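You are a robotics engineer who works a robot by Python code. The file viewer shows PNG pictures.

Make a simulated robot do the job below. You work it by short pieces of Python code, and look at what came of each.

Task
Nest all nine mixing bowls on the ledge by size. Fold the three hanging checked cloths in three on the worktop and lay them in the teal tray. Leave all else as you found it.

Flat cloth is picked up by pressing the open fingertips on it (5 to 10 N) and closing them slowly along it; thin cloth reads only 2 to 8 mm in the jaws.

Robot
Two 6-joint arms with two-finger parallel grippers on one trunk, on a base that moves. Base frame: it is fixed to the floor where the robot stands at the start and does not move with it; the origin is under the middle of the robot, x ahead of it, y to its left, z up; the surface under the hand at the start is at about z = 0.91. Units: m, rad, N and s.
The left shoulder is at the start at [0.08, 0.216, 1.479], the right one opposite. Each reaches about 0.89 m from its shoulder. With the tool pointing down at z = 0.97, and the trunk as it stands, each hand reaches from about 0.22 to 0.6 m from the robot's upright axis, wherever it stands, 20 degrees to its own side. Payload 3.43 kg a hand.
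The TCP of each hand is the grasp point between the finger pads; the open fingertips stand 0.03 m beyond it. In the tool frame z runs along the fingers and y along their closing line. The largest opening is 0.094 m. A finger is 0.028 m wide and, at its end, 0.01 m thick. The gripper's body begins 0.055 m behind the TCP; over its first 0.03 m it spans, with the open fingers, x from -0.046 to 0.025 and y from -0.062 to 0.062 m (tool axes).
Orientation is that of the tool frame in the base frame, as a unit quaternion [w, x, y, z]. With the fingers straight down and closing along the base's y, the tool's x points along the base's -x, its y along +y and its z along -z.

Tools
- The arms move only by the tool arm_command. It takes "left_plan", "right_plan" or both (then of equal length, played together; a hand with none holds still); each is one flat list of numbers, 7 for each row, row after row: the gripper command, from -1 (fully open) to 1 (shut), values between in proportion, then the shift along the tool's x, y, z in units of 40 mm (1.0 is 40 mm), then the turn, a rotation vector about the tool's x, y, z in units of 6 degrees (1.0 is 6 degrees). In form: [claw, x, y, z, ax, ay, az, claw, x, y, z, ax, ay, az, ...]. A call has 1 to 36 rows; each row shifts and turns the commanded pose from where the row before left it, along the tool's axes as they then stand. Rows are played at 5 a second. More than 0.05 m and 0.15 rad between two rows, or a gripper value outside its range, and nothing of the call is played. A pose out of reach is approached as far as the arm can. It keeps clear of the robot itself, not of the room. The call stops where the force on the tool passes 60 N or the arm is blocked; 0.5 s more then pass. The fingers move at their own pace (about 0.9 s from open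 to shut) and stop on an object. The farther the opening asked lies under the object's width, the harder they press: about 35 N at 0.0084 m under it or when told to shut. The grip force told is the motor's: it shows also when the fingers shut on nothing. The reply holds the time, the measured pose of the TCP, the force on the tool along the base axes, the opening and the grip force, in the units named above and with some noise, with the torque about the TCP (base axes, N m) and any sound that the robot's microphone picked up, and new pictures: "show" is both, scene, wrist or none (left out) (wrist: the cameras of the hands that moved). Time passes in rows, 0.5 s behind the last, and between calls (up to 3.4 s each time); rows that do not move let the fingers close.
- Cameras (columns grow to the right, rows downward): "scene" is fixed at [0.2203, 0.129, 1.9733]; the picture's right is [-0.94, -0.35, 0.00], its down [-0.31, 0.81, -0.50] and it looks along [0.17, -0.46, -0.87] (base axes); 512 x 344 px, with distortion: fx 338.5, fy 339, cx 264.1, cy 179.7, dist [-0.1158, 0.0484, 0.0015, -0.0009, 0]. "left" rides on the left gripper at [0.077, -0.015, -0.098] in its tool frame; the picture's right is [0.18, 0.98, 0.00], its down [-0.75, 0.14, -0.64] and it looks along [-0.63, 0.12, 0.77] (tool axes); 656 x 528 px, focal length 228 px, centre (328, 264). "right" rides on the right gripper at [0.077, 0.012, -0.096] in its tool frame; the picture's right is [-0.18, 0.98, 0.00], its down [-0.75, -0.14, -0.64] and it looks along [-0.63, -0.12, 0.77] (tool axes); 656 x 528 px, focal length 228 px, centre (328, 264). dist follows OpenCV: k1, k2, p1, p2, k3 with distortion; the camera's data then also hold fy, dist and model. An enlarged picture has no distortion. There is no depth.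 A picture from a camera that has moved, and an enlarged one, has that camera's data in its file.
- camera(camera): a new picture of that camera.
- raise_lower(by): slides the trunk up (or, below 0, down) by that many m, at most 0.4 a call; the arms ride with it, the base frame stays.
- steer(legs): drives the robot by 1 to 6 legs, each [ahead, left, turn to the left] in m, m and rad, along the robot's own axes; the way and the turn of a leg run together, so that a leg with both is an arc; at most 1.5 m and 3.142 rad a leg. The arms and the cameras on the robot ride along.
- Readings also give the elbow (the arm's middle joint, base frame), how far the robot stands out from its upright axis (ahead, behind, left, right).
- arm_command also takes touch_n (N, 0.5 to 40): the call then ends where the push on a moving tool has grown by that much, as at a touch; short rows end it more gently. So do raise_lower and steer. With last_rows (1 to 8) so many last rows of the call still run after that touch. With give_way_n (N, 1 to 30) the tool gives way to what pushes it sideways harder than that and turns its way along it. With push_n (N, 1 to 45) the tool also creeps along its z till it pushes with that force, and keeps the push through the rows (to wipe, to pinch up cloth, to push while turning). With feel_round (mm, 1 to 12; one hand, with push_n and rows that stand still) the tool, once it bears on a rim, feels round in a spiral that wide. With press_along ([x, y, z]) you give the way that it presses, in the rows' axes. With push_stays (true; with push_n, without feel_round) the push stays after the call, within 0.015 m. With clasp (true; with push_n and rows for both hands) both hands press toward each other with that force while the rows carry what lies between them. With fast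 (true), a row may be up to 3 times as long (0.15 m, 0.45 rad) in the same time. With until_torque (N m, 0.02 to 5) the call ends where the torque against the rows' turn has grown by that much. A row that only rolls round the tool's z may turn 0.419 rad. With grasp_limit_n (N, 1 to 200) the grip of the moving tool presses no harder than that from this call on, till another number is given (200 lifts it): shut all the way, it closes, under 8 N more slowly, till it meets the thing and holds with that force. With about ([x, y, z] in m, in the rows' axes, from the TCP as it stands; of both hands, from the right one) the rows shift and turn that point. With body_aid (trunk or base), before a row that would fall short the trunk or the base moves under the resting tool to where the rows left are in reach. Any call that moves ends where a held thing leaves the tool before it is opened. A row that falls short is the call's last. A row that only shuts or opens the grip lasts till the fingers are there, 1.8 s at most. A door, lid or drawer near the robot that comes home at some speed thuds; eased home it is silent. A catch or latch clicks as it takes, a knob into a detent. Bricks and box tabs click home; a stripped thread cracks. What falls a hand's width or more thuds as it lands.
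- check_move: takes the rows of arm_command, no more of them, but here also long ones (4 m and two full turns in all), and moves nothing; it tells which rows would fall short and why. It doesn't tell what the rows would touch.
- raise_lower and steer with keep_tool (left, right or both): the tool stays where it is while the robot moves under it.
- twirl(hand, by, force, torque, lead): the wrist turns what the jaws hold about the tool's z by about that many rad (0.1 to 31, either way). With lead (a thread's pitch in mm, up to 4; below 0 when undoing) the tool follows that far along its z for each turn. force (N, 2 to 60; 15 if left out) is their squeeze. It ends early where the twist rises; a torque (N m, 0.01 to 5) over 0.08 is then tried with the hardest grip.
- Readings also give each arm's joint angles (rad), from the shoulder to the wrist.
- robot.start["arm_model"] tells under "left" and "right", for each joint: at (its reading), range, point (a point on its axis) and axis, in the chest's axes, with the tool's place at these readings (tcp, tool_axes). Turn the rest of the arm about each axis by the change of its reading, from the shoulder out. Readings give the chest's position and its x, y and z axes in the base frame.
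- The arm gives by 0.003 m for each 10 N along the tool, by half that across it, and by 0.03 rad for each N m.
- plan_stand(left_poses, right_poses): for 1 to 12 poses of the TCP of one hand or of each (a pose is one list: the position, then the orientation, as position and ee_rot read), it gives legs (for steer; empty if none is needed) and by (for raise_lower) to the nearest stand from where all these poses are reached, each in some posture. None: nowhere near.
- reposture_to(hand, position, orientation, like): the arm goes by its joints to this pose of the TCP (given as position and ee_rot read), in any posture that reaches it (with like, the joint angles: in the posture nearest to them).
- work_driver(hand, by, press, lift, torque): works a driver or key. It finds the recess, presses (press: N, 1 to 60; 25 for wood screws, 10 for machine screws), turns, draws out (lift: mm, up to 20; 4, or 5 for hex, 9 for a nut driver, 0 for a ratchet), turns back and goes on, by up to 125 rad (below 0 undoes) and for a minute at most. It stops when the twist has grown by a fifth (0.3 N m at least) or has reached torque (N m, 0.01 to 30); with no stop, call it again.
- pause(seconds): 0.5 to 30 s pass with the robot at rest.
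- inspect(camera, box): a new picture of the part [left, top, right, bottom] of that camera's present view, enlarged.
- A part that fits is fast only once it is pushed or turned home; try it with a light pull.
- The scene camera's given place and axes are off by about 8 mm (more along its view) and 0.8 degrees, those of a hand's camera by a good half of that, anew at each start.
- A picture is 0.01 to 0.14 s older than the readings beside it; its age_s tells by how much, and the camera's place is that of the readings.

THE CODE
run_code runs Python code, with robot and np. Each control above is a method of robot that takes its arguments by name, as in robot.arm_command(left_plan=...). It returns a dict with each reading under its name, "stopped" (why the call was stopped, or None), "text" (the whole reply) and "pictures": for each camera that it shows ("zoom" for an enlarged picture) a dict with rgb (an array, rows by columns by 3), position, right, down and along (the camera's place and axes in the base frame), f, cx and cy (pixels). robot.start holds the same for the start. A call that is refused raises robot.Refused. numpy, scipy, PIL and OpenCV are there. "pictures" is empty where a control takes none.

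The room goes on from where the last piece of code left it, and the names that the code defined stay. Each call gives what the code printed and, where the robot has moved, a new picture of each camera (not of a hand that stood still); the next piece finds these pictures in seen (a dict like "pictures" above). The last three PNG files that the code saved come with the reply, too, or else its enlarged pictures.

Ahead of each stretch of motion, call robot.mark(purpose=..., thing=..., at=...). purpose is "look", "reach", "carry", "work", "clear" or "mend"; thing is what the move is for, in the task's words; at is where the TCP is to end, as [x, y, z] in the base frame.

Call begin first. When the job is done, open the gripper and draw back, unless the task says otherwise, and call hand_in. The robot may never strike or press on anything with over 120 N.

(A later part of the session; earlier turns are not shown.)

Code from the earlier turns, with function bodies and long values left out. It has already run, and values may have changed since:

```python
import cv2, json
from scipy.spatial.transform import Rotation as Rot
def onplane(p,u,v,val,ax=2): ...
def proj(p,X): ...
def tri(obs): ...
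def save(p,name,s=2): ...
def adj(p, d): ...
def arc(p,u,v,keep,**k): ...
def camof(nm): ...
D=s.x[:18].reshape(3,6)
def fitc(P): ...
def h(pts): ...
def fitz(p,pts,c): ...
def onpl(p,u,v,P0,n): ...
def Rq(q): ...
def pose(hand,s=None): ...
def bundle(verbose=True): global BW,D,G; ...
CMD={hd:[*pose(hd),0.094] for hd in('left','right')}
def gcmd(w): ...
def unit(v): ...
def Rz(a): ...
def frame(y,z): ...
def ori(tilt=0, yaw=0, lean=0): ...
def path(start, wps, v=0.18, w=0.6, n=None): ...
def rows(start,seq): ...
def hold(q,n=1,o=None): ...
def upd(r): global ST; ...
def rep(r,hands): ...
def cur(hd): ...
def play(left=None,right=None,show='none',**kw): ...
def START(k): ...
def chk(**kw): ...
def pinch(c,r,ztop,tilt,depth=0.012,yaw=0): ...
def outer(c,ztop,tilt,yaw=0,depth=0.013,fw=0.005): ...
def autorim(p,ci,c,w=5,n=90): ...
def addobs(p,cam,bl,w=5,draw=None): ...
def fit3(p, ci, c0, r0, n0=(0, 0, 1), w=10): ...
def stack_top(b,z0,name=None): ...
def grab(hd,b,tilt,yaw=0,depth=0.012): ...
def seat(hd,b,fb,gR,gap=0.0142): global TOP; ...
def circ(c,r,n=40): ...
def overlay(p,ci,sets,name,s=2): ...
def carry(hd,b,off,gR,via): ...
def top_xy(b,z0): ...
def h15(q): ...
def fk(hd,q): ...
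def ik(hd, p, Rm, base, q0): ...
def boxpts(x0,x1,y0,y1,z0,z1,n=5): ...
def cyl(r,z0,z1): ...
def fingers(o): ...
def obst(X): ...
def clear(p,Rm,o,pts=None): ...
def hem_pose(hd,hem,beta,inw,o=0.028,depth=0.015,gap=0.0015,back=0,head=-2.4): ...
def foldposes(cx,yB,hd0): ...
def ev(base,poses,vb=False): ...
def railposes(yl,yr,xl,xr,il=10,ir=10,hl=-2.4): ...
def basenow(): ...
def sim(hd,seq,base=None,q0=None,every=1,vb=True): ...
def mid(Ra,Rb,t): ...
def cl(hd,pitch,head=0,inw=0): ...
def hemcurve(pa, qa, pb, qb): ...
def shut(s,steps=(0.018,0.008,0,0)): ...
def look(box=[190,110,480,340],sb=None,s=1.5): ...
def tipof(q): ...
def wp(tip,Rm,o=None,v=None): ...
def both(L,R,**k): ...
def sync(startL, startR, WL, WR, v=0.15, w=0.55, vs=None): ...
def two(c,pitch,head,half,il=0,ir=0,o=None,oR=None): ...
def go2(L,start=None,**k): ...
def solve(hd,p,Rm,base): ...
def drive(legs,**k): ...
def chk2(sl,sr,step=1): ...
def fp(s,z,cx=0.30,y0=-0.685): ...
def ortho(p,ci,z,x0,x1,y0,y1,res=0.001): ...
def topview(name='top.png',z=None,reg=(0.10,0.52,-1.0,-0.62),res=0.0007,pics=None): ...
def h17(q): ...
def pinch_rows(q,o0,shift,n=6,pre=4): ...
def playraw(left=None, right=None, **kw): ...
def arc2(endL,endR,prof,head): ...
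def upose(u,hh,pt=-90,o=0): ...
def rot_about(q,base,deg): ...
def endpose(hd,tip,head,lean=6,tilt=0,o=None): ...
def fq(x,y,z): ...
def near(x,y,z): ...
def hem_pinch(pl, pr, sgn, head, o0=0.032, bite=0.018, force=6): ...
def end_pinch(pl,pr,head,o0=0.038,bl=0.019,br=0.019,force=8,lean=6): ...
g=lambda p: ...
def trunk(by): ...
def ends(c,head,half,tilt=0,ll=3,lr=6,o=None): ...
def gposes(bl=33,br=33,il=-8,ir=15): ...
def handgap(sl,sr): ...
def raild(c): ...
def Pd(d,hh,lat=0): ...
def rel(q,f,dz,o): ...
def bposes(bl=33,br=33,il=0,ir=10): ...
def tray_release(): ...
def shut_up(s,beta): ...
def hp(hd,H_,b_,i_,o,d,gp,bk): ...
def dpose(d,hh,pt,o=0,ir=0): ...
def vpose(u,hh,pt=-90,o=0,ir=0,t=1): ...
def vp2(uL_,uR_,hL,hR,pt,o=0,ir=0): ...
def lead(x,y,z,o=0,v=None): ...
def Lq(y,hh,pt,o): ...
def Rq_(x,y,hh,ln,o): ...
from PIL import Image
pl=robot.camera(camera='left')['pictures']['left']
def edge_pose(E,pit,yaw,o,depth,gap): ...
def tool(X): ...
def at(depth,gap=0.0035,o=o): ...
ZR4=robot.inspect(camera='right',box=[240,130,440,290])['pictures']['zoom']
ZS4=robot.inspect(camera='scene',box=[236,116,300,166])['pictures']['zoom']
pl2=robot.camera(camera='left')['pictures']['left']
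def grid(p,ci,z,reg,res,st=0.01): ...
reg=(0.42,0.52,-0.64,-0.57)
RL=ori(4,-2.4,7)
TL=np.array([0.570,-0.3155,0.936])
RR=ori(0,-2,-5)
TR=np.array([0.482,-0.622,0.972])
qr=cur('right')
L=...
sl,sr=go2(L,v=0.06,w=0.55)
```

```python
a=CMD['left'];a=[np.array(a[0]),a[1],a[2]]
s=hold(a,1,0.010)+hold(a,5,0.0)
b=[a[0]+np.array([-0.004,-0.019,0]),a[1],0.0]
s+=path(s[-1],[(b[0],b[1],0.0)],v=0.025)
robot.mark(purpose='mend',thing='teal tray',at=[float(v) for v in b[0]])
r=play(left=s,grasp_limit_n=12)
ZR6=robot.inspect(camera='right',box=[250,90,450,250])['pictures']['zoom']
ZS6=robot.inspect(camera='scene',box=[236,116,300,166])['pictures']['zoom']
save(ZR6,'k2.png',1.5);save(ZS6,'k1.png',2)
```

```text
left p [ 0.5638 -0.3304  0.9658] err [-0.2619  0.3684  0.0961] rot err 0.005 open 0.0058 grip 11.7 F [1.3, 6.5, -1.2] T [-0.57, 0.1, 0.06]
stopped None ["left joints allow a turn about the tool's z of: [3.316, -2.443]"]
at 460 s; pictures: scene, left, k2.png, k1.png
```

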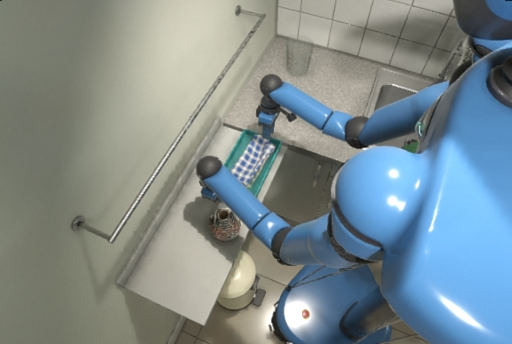

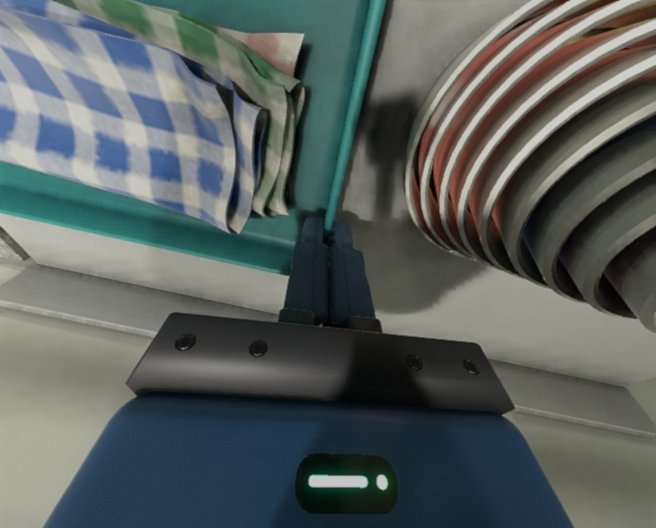

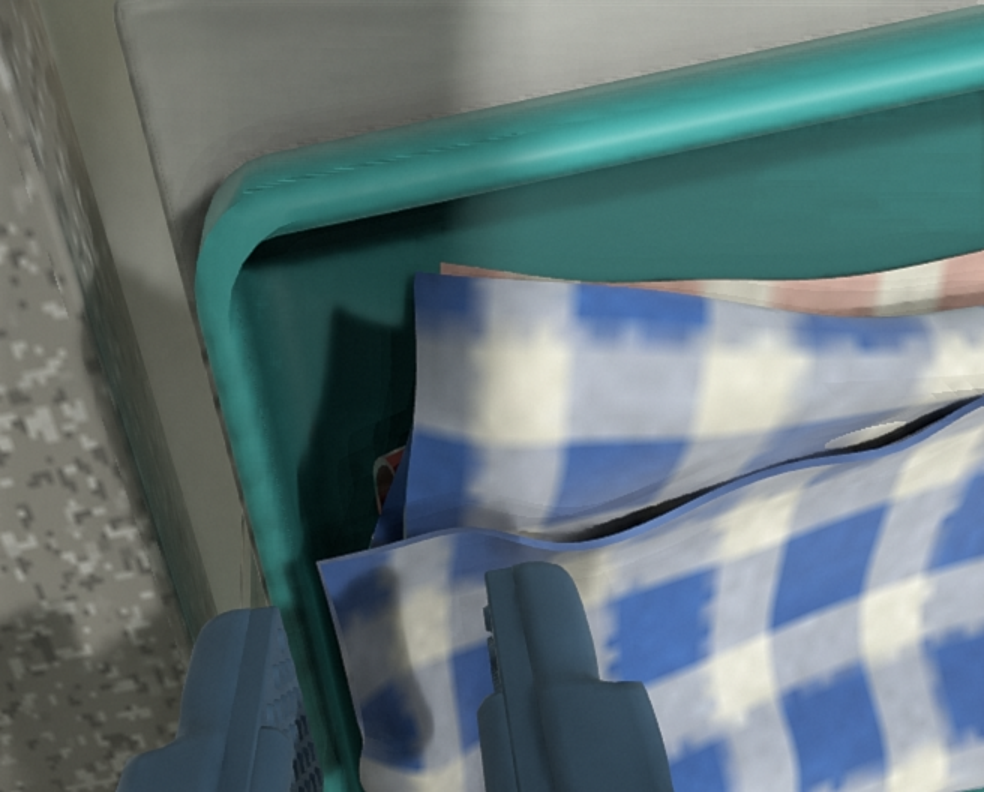

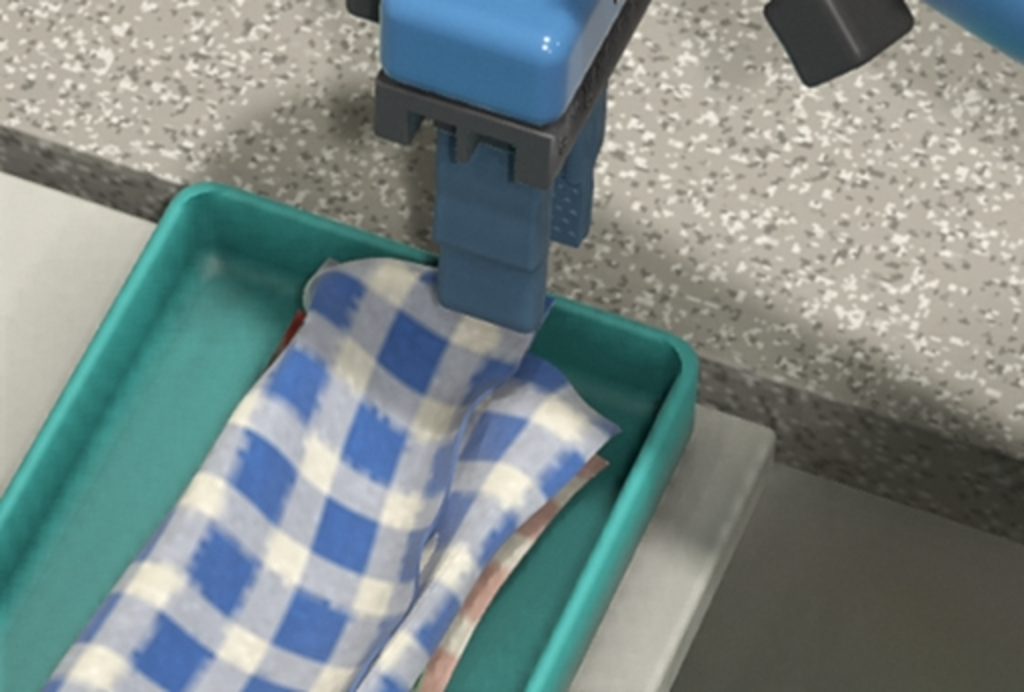

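```python
R6=adj(ZR6,D[2]);S6=adj(ZS6,D[0])
C,e=tri([(R6,*h15((318,562))),(S6,*h((556,298)))]);print(C,e)
print(onplane(R6,*h15((318,562)),0.953))
RP=ori(0,-1,2);TP=np.array([0.4835,-0.6200,0.9461])
s=path(cur('right'),[wp(TP+[0,0,0.008],RP,0.027,0.04),wp(TP,RP,0.027,0.02)],w=0.4)
s+=hold(s[-1],1)
for oo in (0.022,0.017,0.012,0.007,0.003,0,0): s.append([s[-1][0],RP,oo])
sim('right',s,vb=False)
robot.mark(purpose='mend',thing='blue checked cloth',at=[float(v) for v in s[-1][0]])
r=play(right=s)
ZR7=robot.inspect(camera='right',box=[240,110,440,270])['pictures']['zoom']
ZS7=robot.inspect(camera='scene',box=[236,116,300,166])['pictures']['zoom']
save(ZR7,'k2.png',1.5);save(ZS7,'k1.png',2)
```

```text
[ 0.4713 -0.6287  0.954 ] [0.0005690676086237109, 0.0005690676086237957]
[ 0.4723 -0.6289  0.953 ]
right 14 rows; margin 0.29 step 0.04 err 0.000 {'ledge': 0.037, 'tray': 0.007, 'top': 0.037} q end [-0.21  0.46  1.18 -0.03 -1.64 -0.18]
right p [ 0.4829 -0.6195  0.9756] err [-0.6183 -0.5468 -0.4817] rot err 0.005 open 0.0019 grip 18.6 F [-0.2, -2.7, 0.9] T [0.23, -0.03, 0.11]
stopped None ["right joints allow a turn about the tool's z of: [3.142, -2.793]"]
at 469 s; pictures: scene, right, k2.png, k1.png
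```

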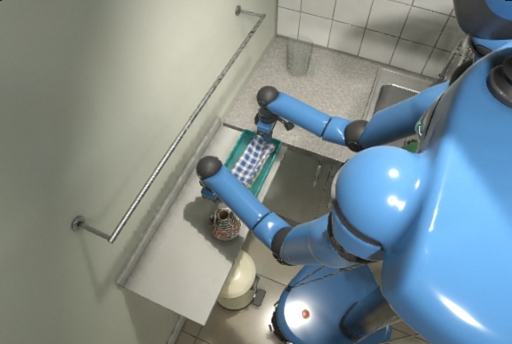

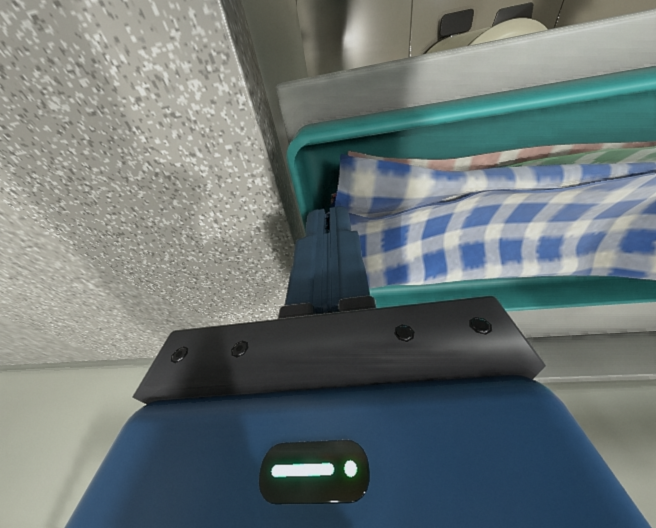

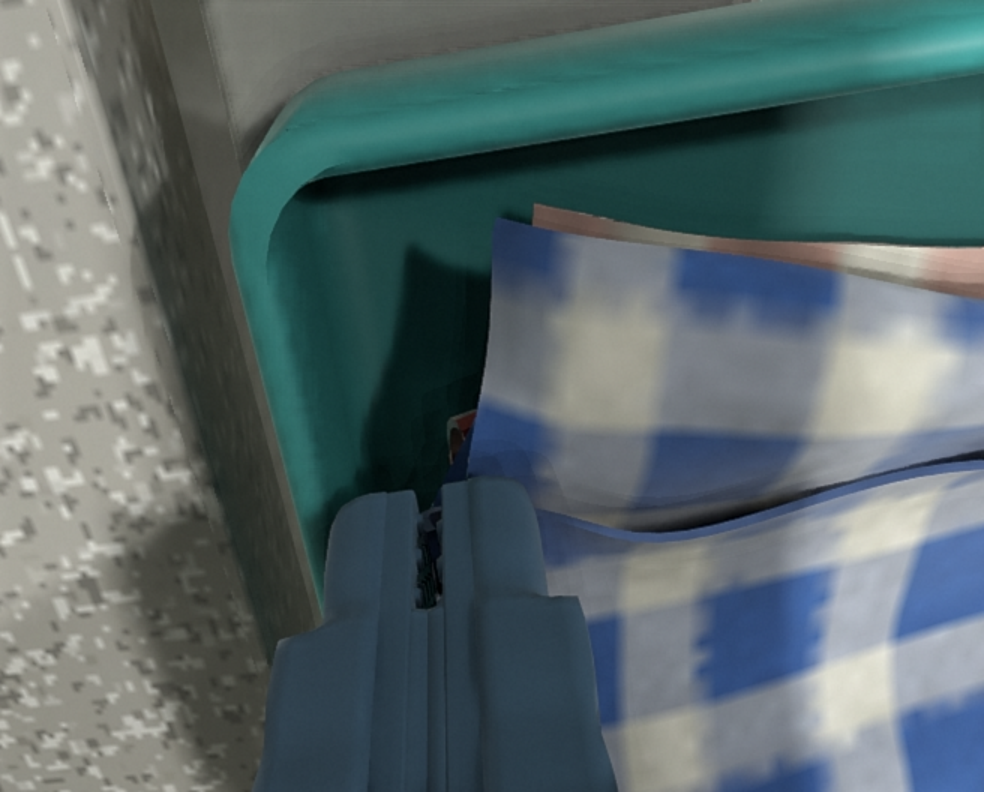

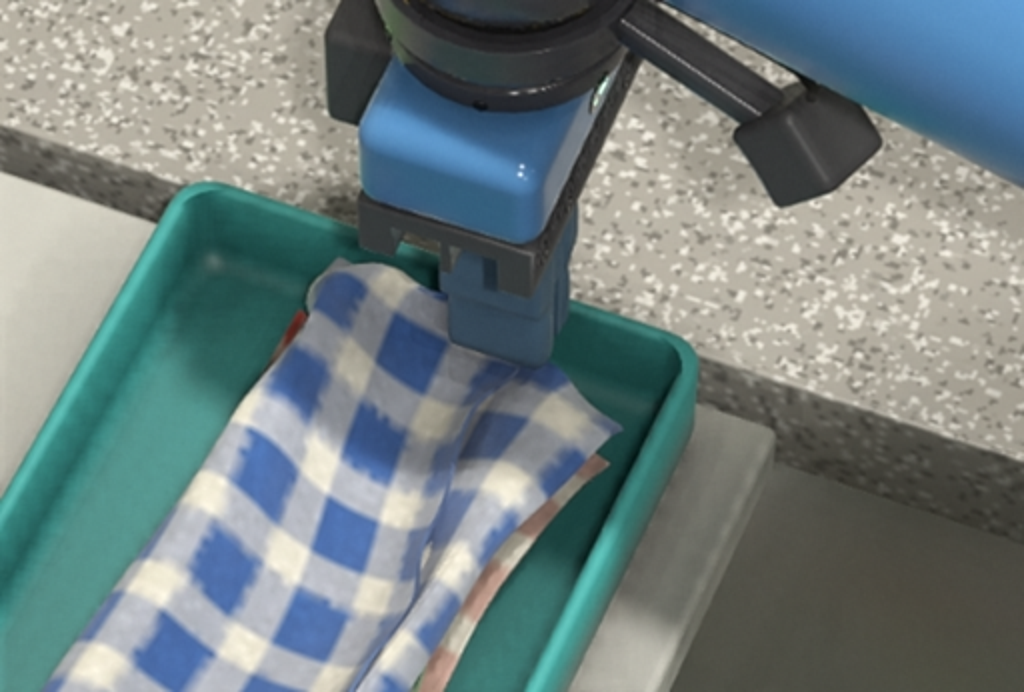

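```python
t=tipof(CMD['right'])
W=[wp(t+[-0.003,0.000,0.010],ori(0,-2,-3),0.0),wp(t+[-0.013,0.001,0.018],ori(0,-5,-12),0.0),wp(t+[-0.023,0.002,0.014],ori(0,-8,-20),0.0),wp(t+[-0.027,0.003,0.005],ori(0,-10,-24),0.0)]
s=path(cur('right'),W,v=0.035,w=0.35)
sim('right',s,vb=False);chk(right=s)
robot.mark(purpose='mend',thing='blue checked cloth',at=[float(v) for v in s[-1][0]])
r=play(right=s)
ZR8=robot.inspect(camera='right',box=[260,70,520,280])['pictures']['zoom']
ZS8=robot.inspect(camera='scene',box=[226,120,300,190])['pictures']['zoom']
save(ZR8,'k2.png',1.5);save(ZS8,'k1.png',2)
```

```text
right 9 rows; margin 0.27 step 0.06 err 0.000 {'ledge': 0.039, 'tray': 0.009, 'top': 0.039} q end [ 0.    0.42  1.2   0.41 -1.71 -0.19]
every row is in reach
right p [ 0.4553 -0.6291  0.9782] err [ 0.9189 -0.0833 -0.3064] rot err 0.006 open 0.0019 grip 18.8 F [0.9, -3.5, 0.2] T [0.33, -0.02, 0.18]
stopped None ["right joints allow a turn about the tool's z of: [3.142, -2.793]"]
at 471 s; pictures: scene, right, k2.png, k1.png
```

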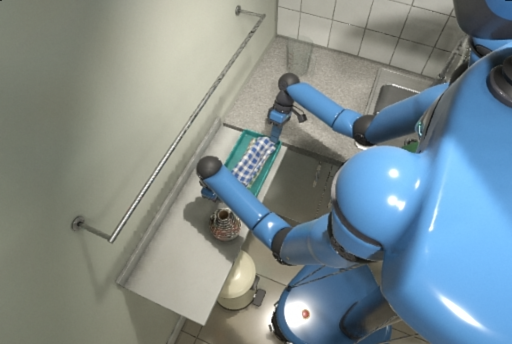

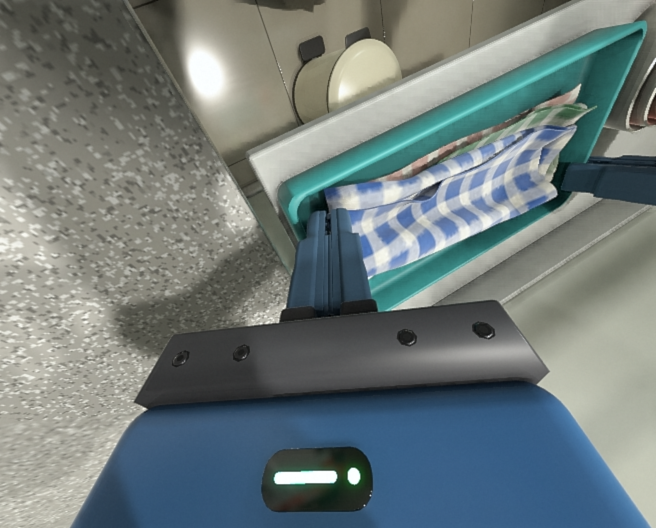

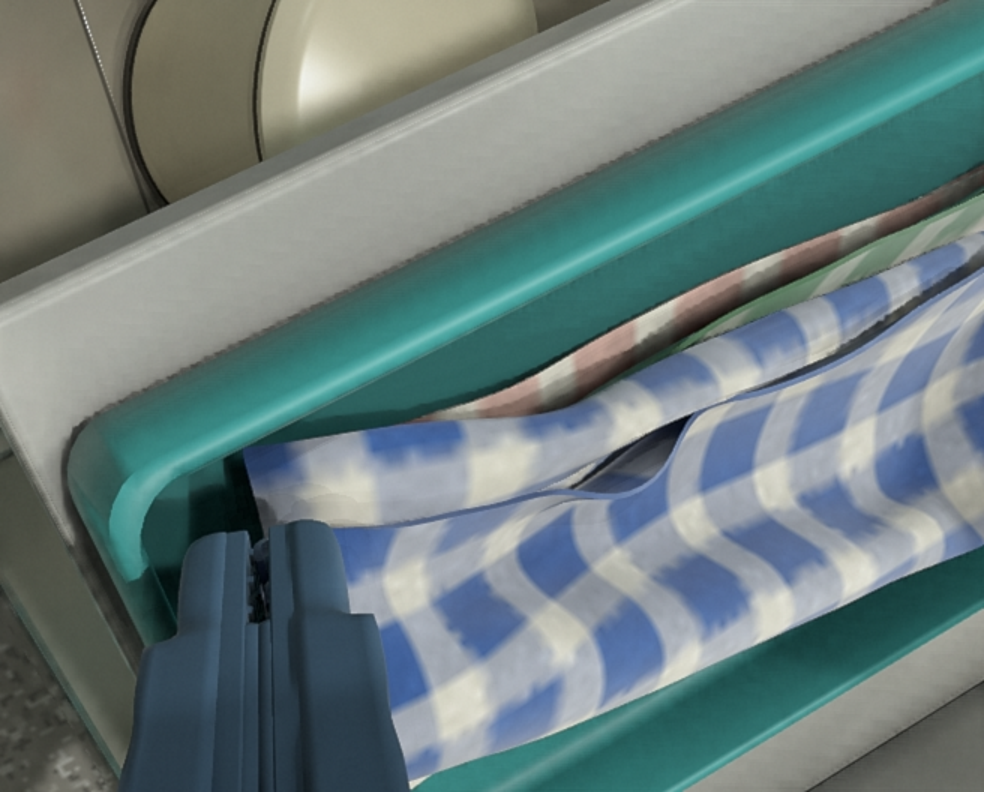

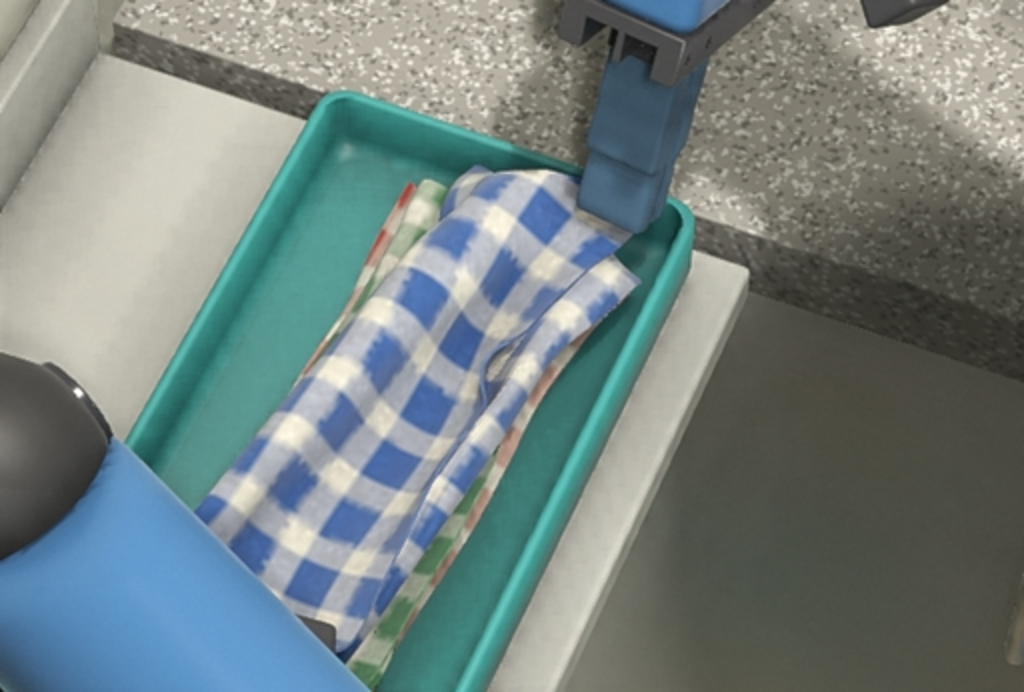

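```python
a=CMD['right'];Rr=a[1];p0=np.array(a[0]);yy=Rr[:,1];zz=Rr[:,2]
s=[[p0+yy*0.002,Rr,0.007],[p0+yy*0.0045,Rr,0.012]]
s+=hold(s[-1],3)
t=tipof(s[-1])
s+=path(s[-1],[wp(t+[0,-0.005,0.006],Rr,0.014,0.03),wp(t+[-0.002,-0.008,0.016],Rr,0.018,0.05),wp(t+[-0.010,-0.004,0.05],ori(0,-8,-12),0.03,0.1)])
sim('right',s,vb=False);chk(right=s)
robot.mark(purpose='clear',thing='blue checked cloth',at=[float(v) for v in s[-1][0]])
r=play(right=s)
ZR9=robot.inspect(camera='right',box=[280,100,540,310])['pictures']['zoom']
ZS9=robot.inspect(camera='scene',box=[226,120,300,190])['pictures']['zoom']
save(ZR9,'k2.png',1.5);save(ZS9,'k1.png',2)
topview('top.png',z=0.94,reg=(0.40,0.62,-0.68,-0.30),res=0.0005);
```

```text
right 11 rows; margin 0.13 step 0.10 err 0.000 {'ledge': 0.038, 'tray': 0.008, 'top': 0.038} q end [-0.08  0.38  1.47  0.22 -1.88 -0.12]
every row is in reach
right p [ 0.4466 -0.6219  1.0324] err [0.2542 1.2281 0.1253] rot err 0.005 open 0.0299 grip 0.0 F [1.1, -2.5, 0.6] T [0.25, 0.09, 0.11]
stopped None ["right joints allow a turn about the tool's z of: [2.967, -2.793]"]
at 474 s; pictures: scene, right, k2.png, k1.png, top.png
```

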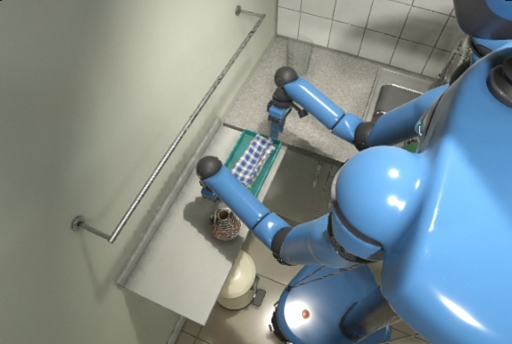

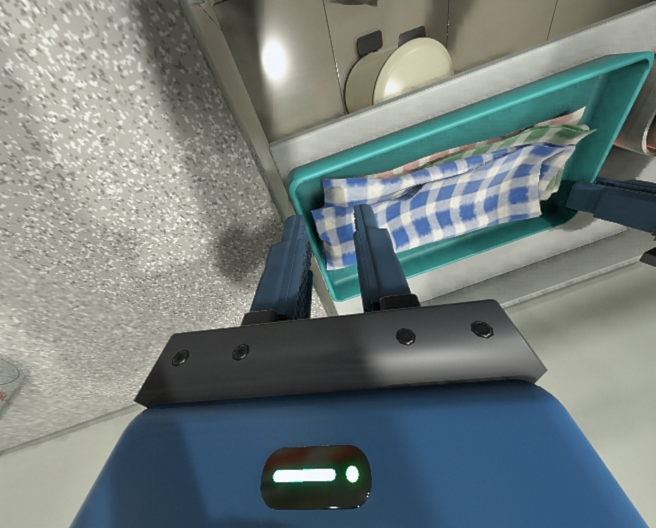

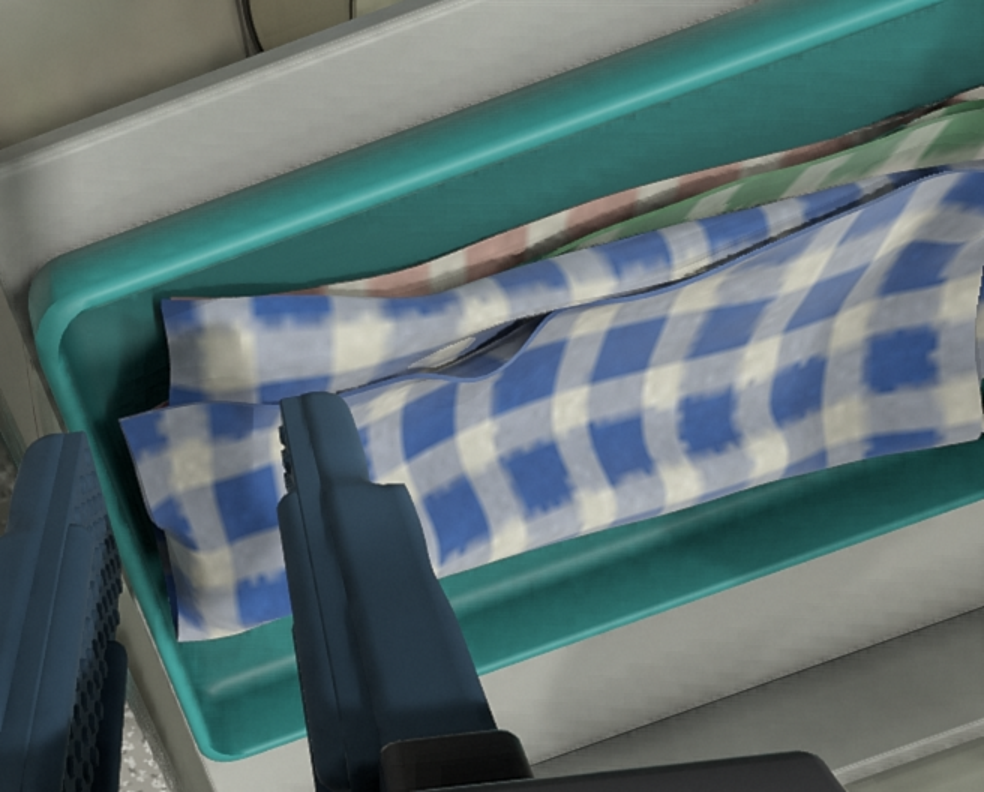

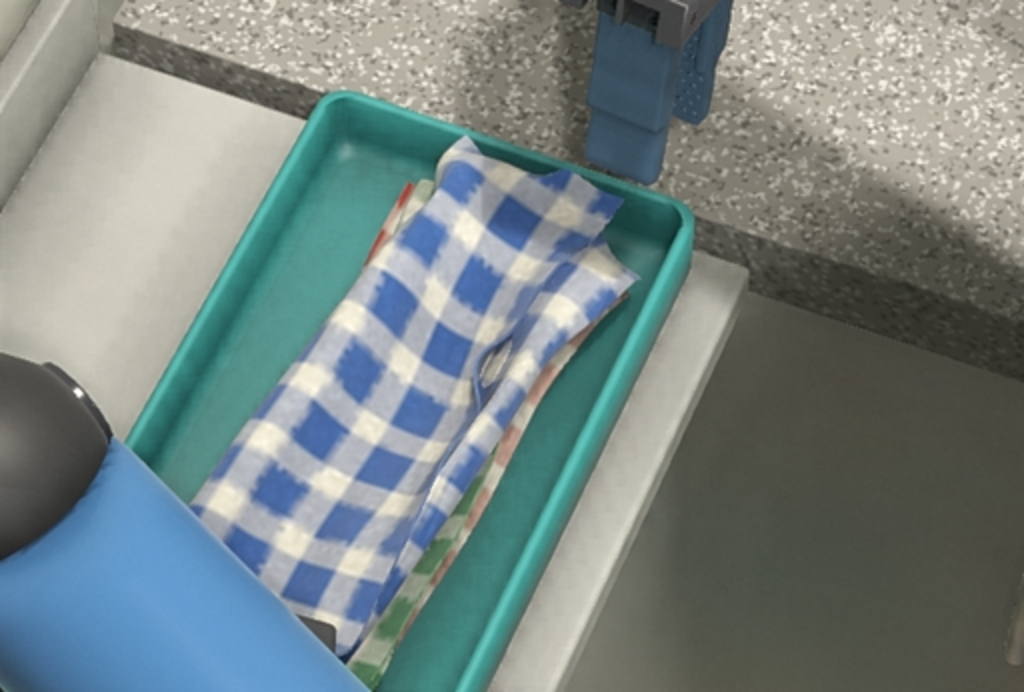

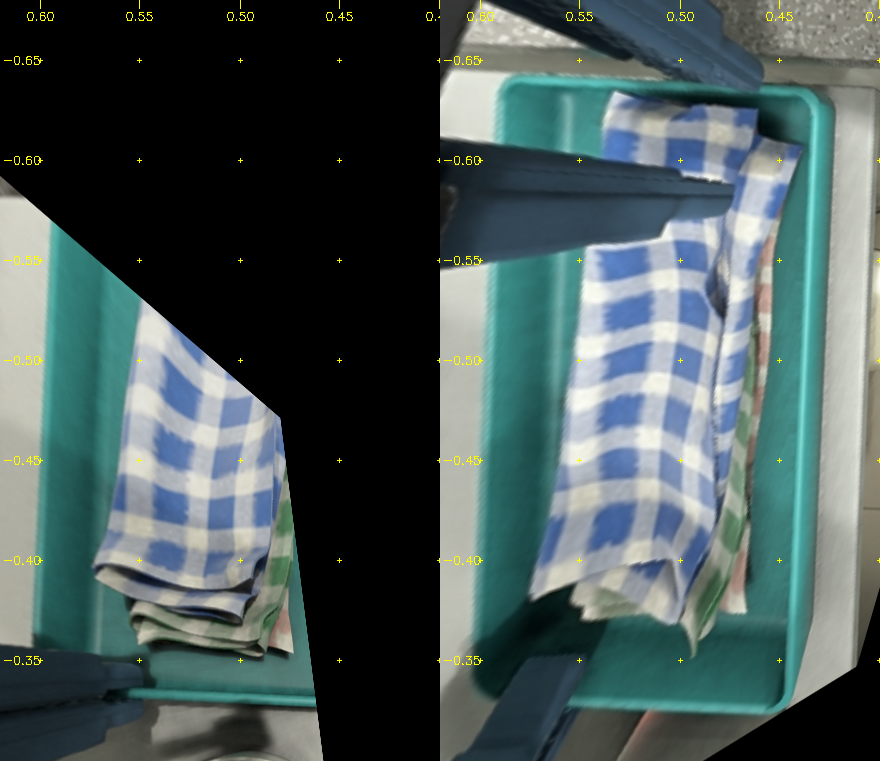

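```python
R9=adj(ZR9,D[2]);S9=adj(ZS9,D[0]);P={}
for nm,a,b in[('top corner',(624,200),(119,420)),('first fold',(640,280),(162,298)),('2nd fold',(467,137),(177,640))]:
    P[nm],e=tri([(S9,*h(a)),(R9,*h15(b))]);print(nm,P[nm],e)
print('corner offset',P['top corner']-P['first fold'],'far end width',np.linalg.norm((P['2nd fold']-P['first fold'])[:2]))
```

```text
top corner [ 0.4571 -0.625   0.9485] [0.000656584604278737, 0.0006565846042787816]
first fold [ 0.4431 -0.6056  0.9274] [0.0005417031296252238, 0.0005417031296252467]
2nd fold [ 0.5252 -0.6336  0.948 ] [0.0007599076021012937, 0.0007599076021011476]
corner offset [ 0.014  -0.0195  0.0211] far end width 0.08670056657098921
at 474 s; pictures: none, as the robot has not moved
```

```python
a=CMD['left'];a=[np.array(a[0]),a[1],0.006];b=cur('right')
pre=hold(a,1,0.013)+hold(a,3,0.020);preR=hold(b,4)
tl=tipof(a);tr=tipof(b)
L=[(wp(tl+[-0.002,0.002,0.030],a[1],0.020),wp(tr+[-0.008,0,0.012],b[1],0.04)),
   (wp([0.535,-0.350,1.000],ori(10,-8,3),0.03),wp([0.415,-0.610,1.04],ori(8,-12,-7),0.06)),
   (wp([0.460,-0.365,1.045],ori(22,-16,0),0.07),wp([0.375,-0.608,1.06],ori(18,-18,-3),0.08)),
   (wp([0.350,-0.335,1.075],ori(32,-23,0),0.094),wp([0.320,-0.610,1.075],ori(28,-23,0),0.094))]
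sl,sr=go2(L,start=(pre[-1],preR[-1]),vs=[0.06,0.1,0.16,0.16])
sl=pre+sl;sr=preR+sr
sim('left',sl,every=2);sim('right',sr,vb=False);print(handgap(sl,sr));chk2(sl,sr)
```

```text
0 tip [ 0.566 -0.334  0.936] q [-0.04  0.25  1.46  0.09 -1.6   0.41] e 0.000 m 0.41 tray 0.000
2 tip [ 0.566 -0.334  0.936] q [-0.04  0.25  1.46  0.09 -1.6   0.41] e 0.000 m 0.41 tray 0.000
4 tip [ 0.566 -0.334  0.941] q [-0.04  0.25  1.48  0.09 -1.62  0.41] e 0.000 m 0.39 tray 0.001
6 tip [ 0.564 -0.333  0.964] q [-0.03  0.25  1.55  0.09 -1.69  0.41] e 0.000 m 0.32 tray 0.024
8 tip [ 0.546 -0.345  0.99 ] q [-0.12  0.2   1.7   0.01 -1.74  0.41] e 0.000 m 0.27 stack 0.041
10 tip [ 0.506 -0.359  1.021] q [-0.24  0.09  1.93 -0.09 -1.75  0.42] e 0.000 m 0.25 stack 0.049
12 tip [ 0.45  -0.365  1.049] q [-0.4  -0.06  2.16 -0.2  -1.74  0.45] e 0.000 m 0.27 stack 0.069
14 tip [ 0.394 -0.353  1.067] q [-0.55 -0.23  2.35 -0.27 -1.69  0.51] e 0.000 m 0.22 stack 0.094
16 tip [ 0.35  -0.335  1.075] q [-0.7  -0.4   2.47 -0.35 -1.62  0.6 ] e 0.000 m 0.10 stack 0.120
left 17 rows; margin 0.10 step 0.13 err 0.000 {'stack': 0.019, 'rail': 0.045, 'ledge': 0.025, 'tray': 0.0, 'arm-rail': 0.049} q end [-0.7  -0.4   2.47 -0.35 -1.62  0.6 ]
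right 17 rows; margin 0.08 step 0.12 err 0.000 {} q end [-0.18 -0.22  2.36 -0.08 -1.66  0.15]
0.13209184114299938
every row is in reach
at 474 s; pictures: scene
```

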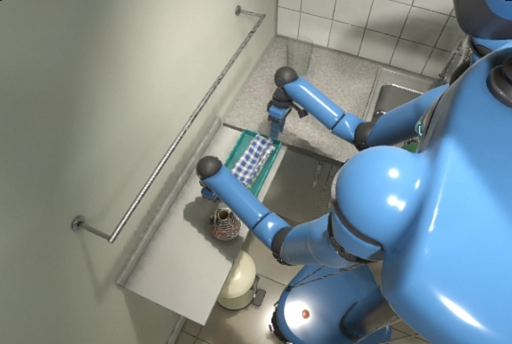

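```python
L[-1]=(wp([0.385,-0.335,1.080],ori(28,-20,0),0.094),wp([0.335,-0.612,1.075],ori(26,-22,0),0.094))
sl,sr=go2(L,start=(pre[-1],preR[-1]),vs=[0.06,0.1,0.16,0.16])
sl=pre+sl;sr=preR+sr
sim('left',sl,vb=False);sim('right',sr,vb=False)
if chk2(sl,sr):
    robot.mark(purpose='clear',thing='teal tray',at=[float(v) for v in sl[-1][0]])
    r=play(left=sl,right=sr)
    ZF=robot.inspect(camera='scene',box=[180,115,320,255])['pictures']['zoom'];save(ZF,'k1.png',2)
    p0=robot.start['pictures']['scene']['rgb'];p1=robot.camera(camera='scene')['pictures']['scene']['rgb']
    Image.fromarray(np.hstack([p0,p1]).astype(np.uint8)).resize((2048,688),Image.BICUBIC).save('k2.png')
```

```text
left 16 rows; margin 0.14 step 0.13 err 0.000 {'stack': 0.019, 'rail': 0.045, 'ledge': 0.025, 'tray': 0.0, 'arm-rail': 0.049} q end [-0.54 -0.27  2.42 -0.27 -1.73  0.49]
right 16 rows; margin 0.08 step 0.12 err 0.000 {} q end [-0.17 -0.15  2.31 -0.07 -1.72  0.13]
every row is in reach
left p [ 0.372  -0.3307  1.1066] err [ 0.2348 -0.5171  0.1116] rot err 0.005 open 0.0936 grip 0.0 F [0.9, 3.3, 0.2] T [-0.43, -0.12, -0.32]
right p [ 0.3222 -0.6072  1.1027] err [-0.6065 -0.1265  0.7362] rot err 0.006 open 0.0918 grip 0.2 F [0.5, -0.7, -0.4] T [-0.06, 0.09, 0.16]
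stopped None ["left joints allow a turn about the tool's z of: [3.491, -2.443]", "right joints allow a turn about the tool's z of: [2.793, -3.142]"]
at 478 s; pictures: scene, right, left, k1.png
```

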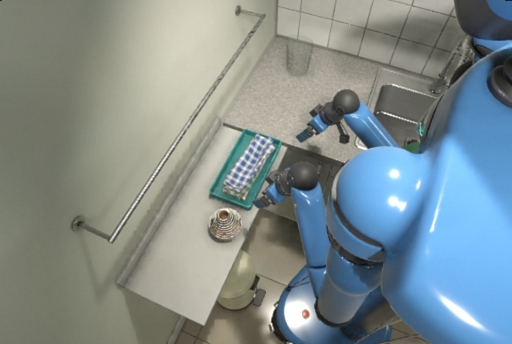

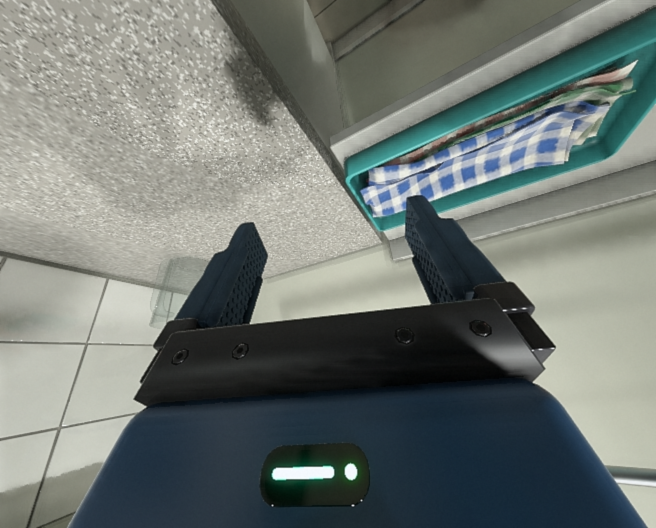

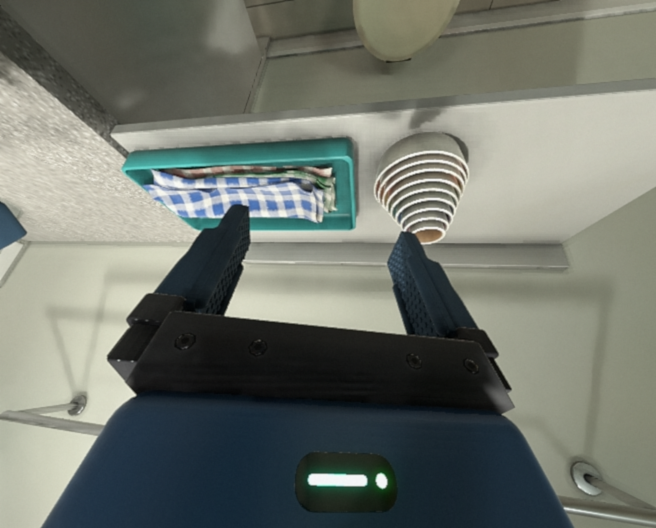

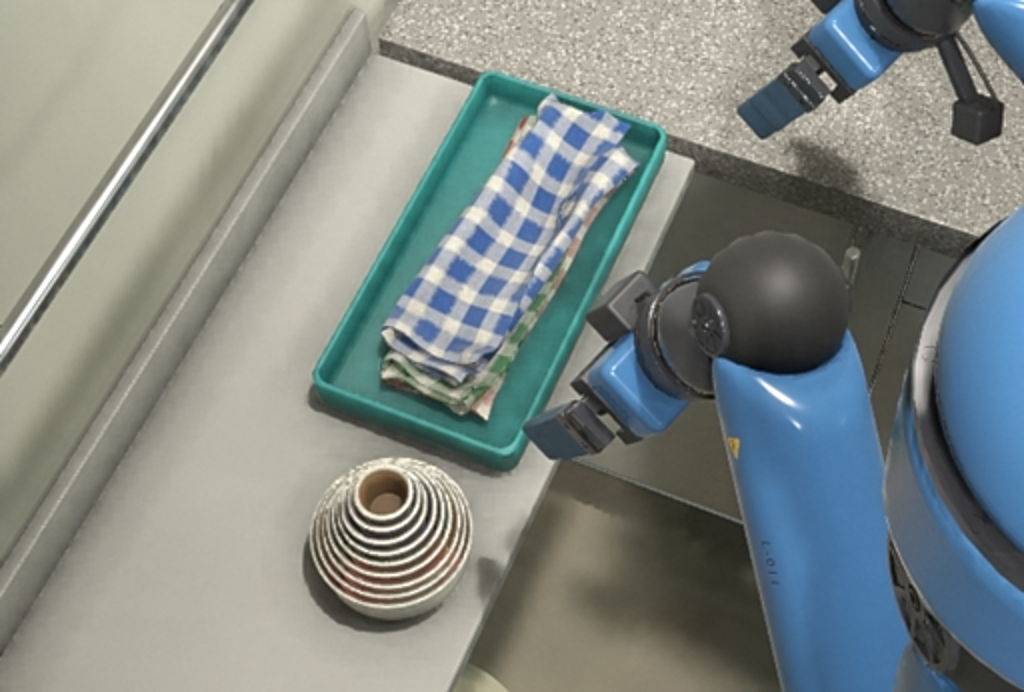

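```python
Image.fromarray(np.hstack([p0,p1]).astype(np.uint8)).resize((1536,516),Image.BICUBIC).save('k2.png')
save(robot.inspect(camera='left',box=[350,120,500,255])['pictures']['zoom'],'k1.png',1.2)
```

```text
at 478 s; pictures: k2.png, k1.png
```

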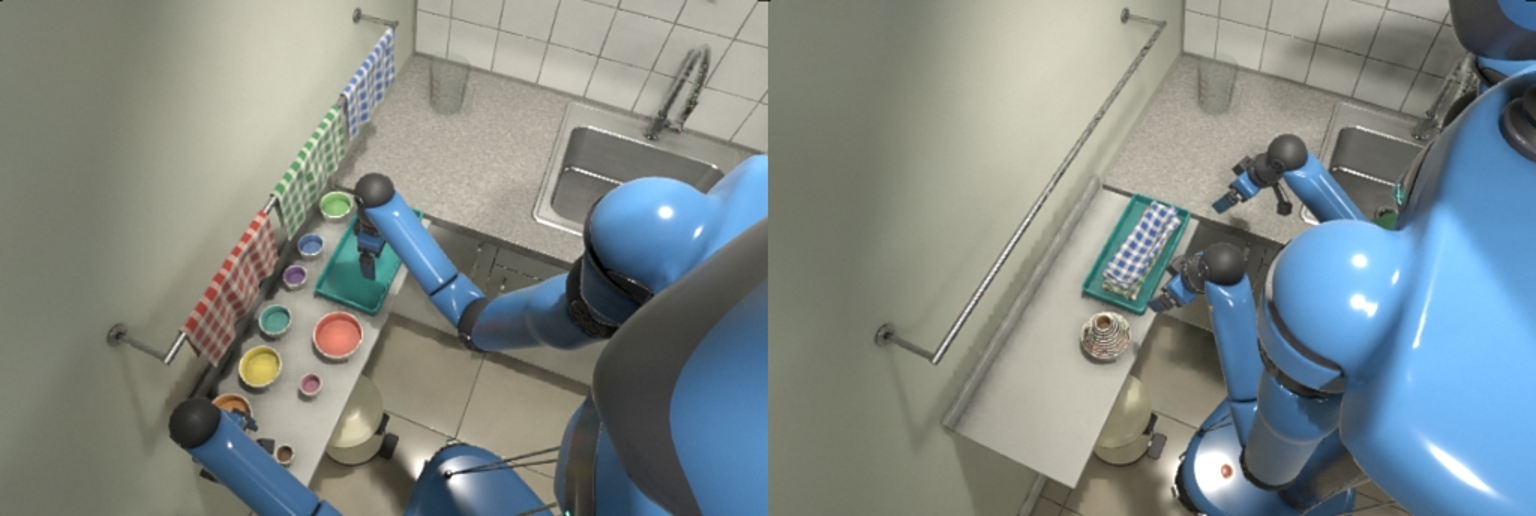

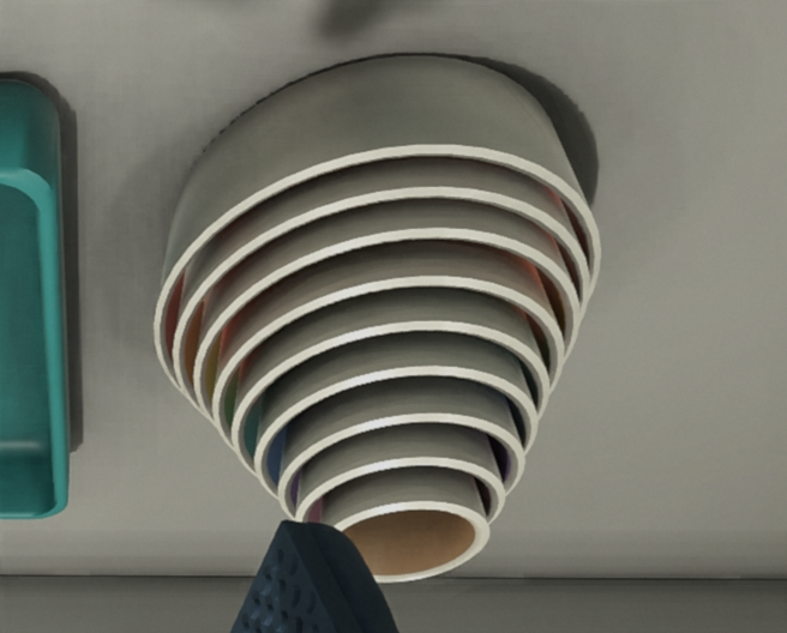

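Request:
hand_in()

```text
Handed in.
```

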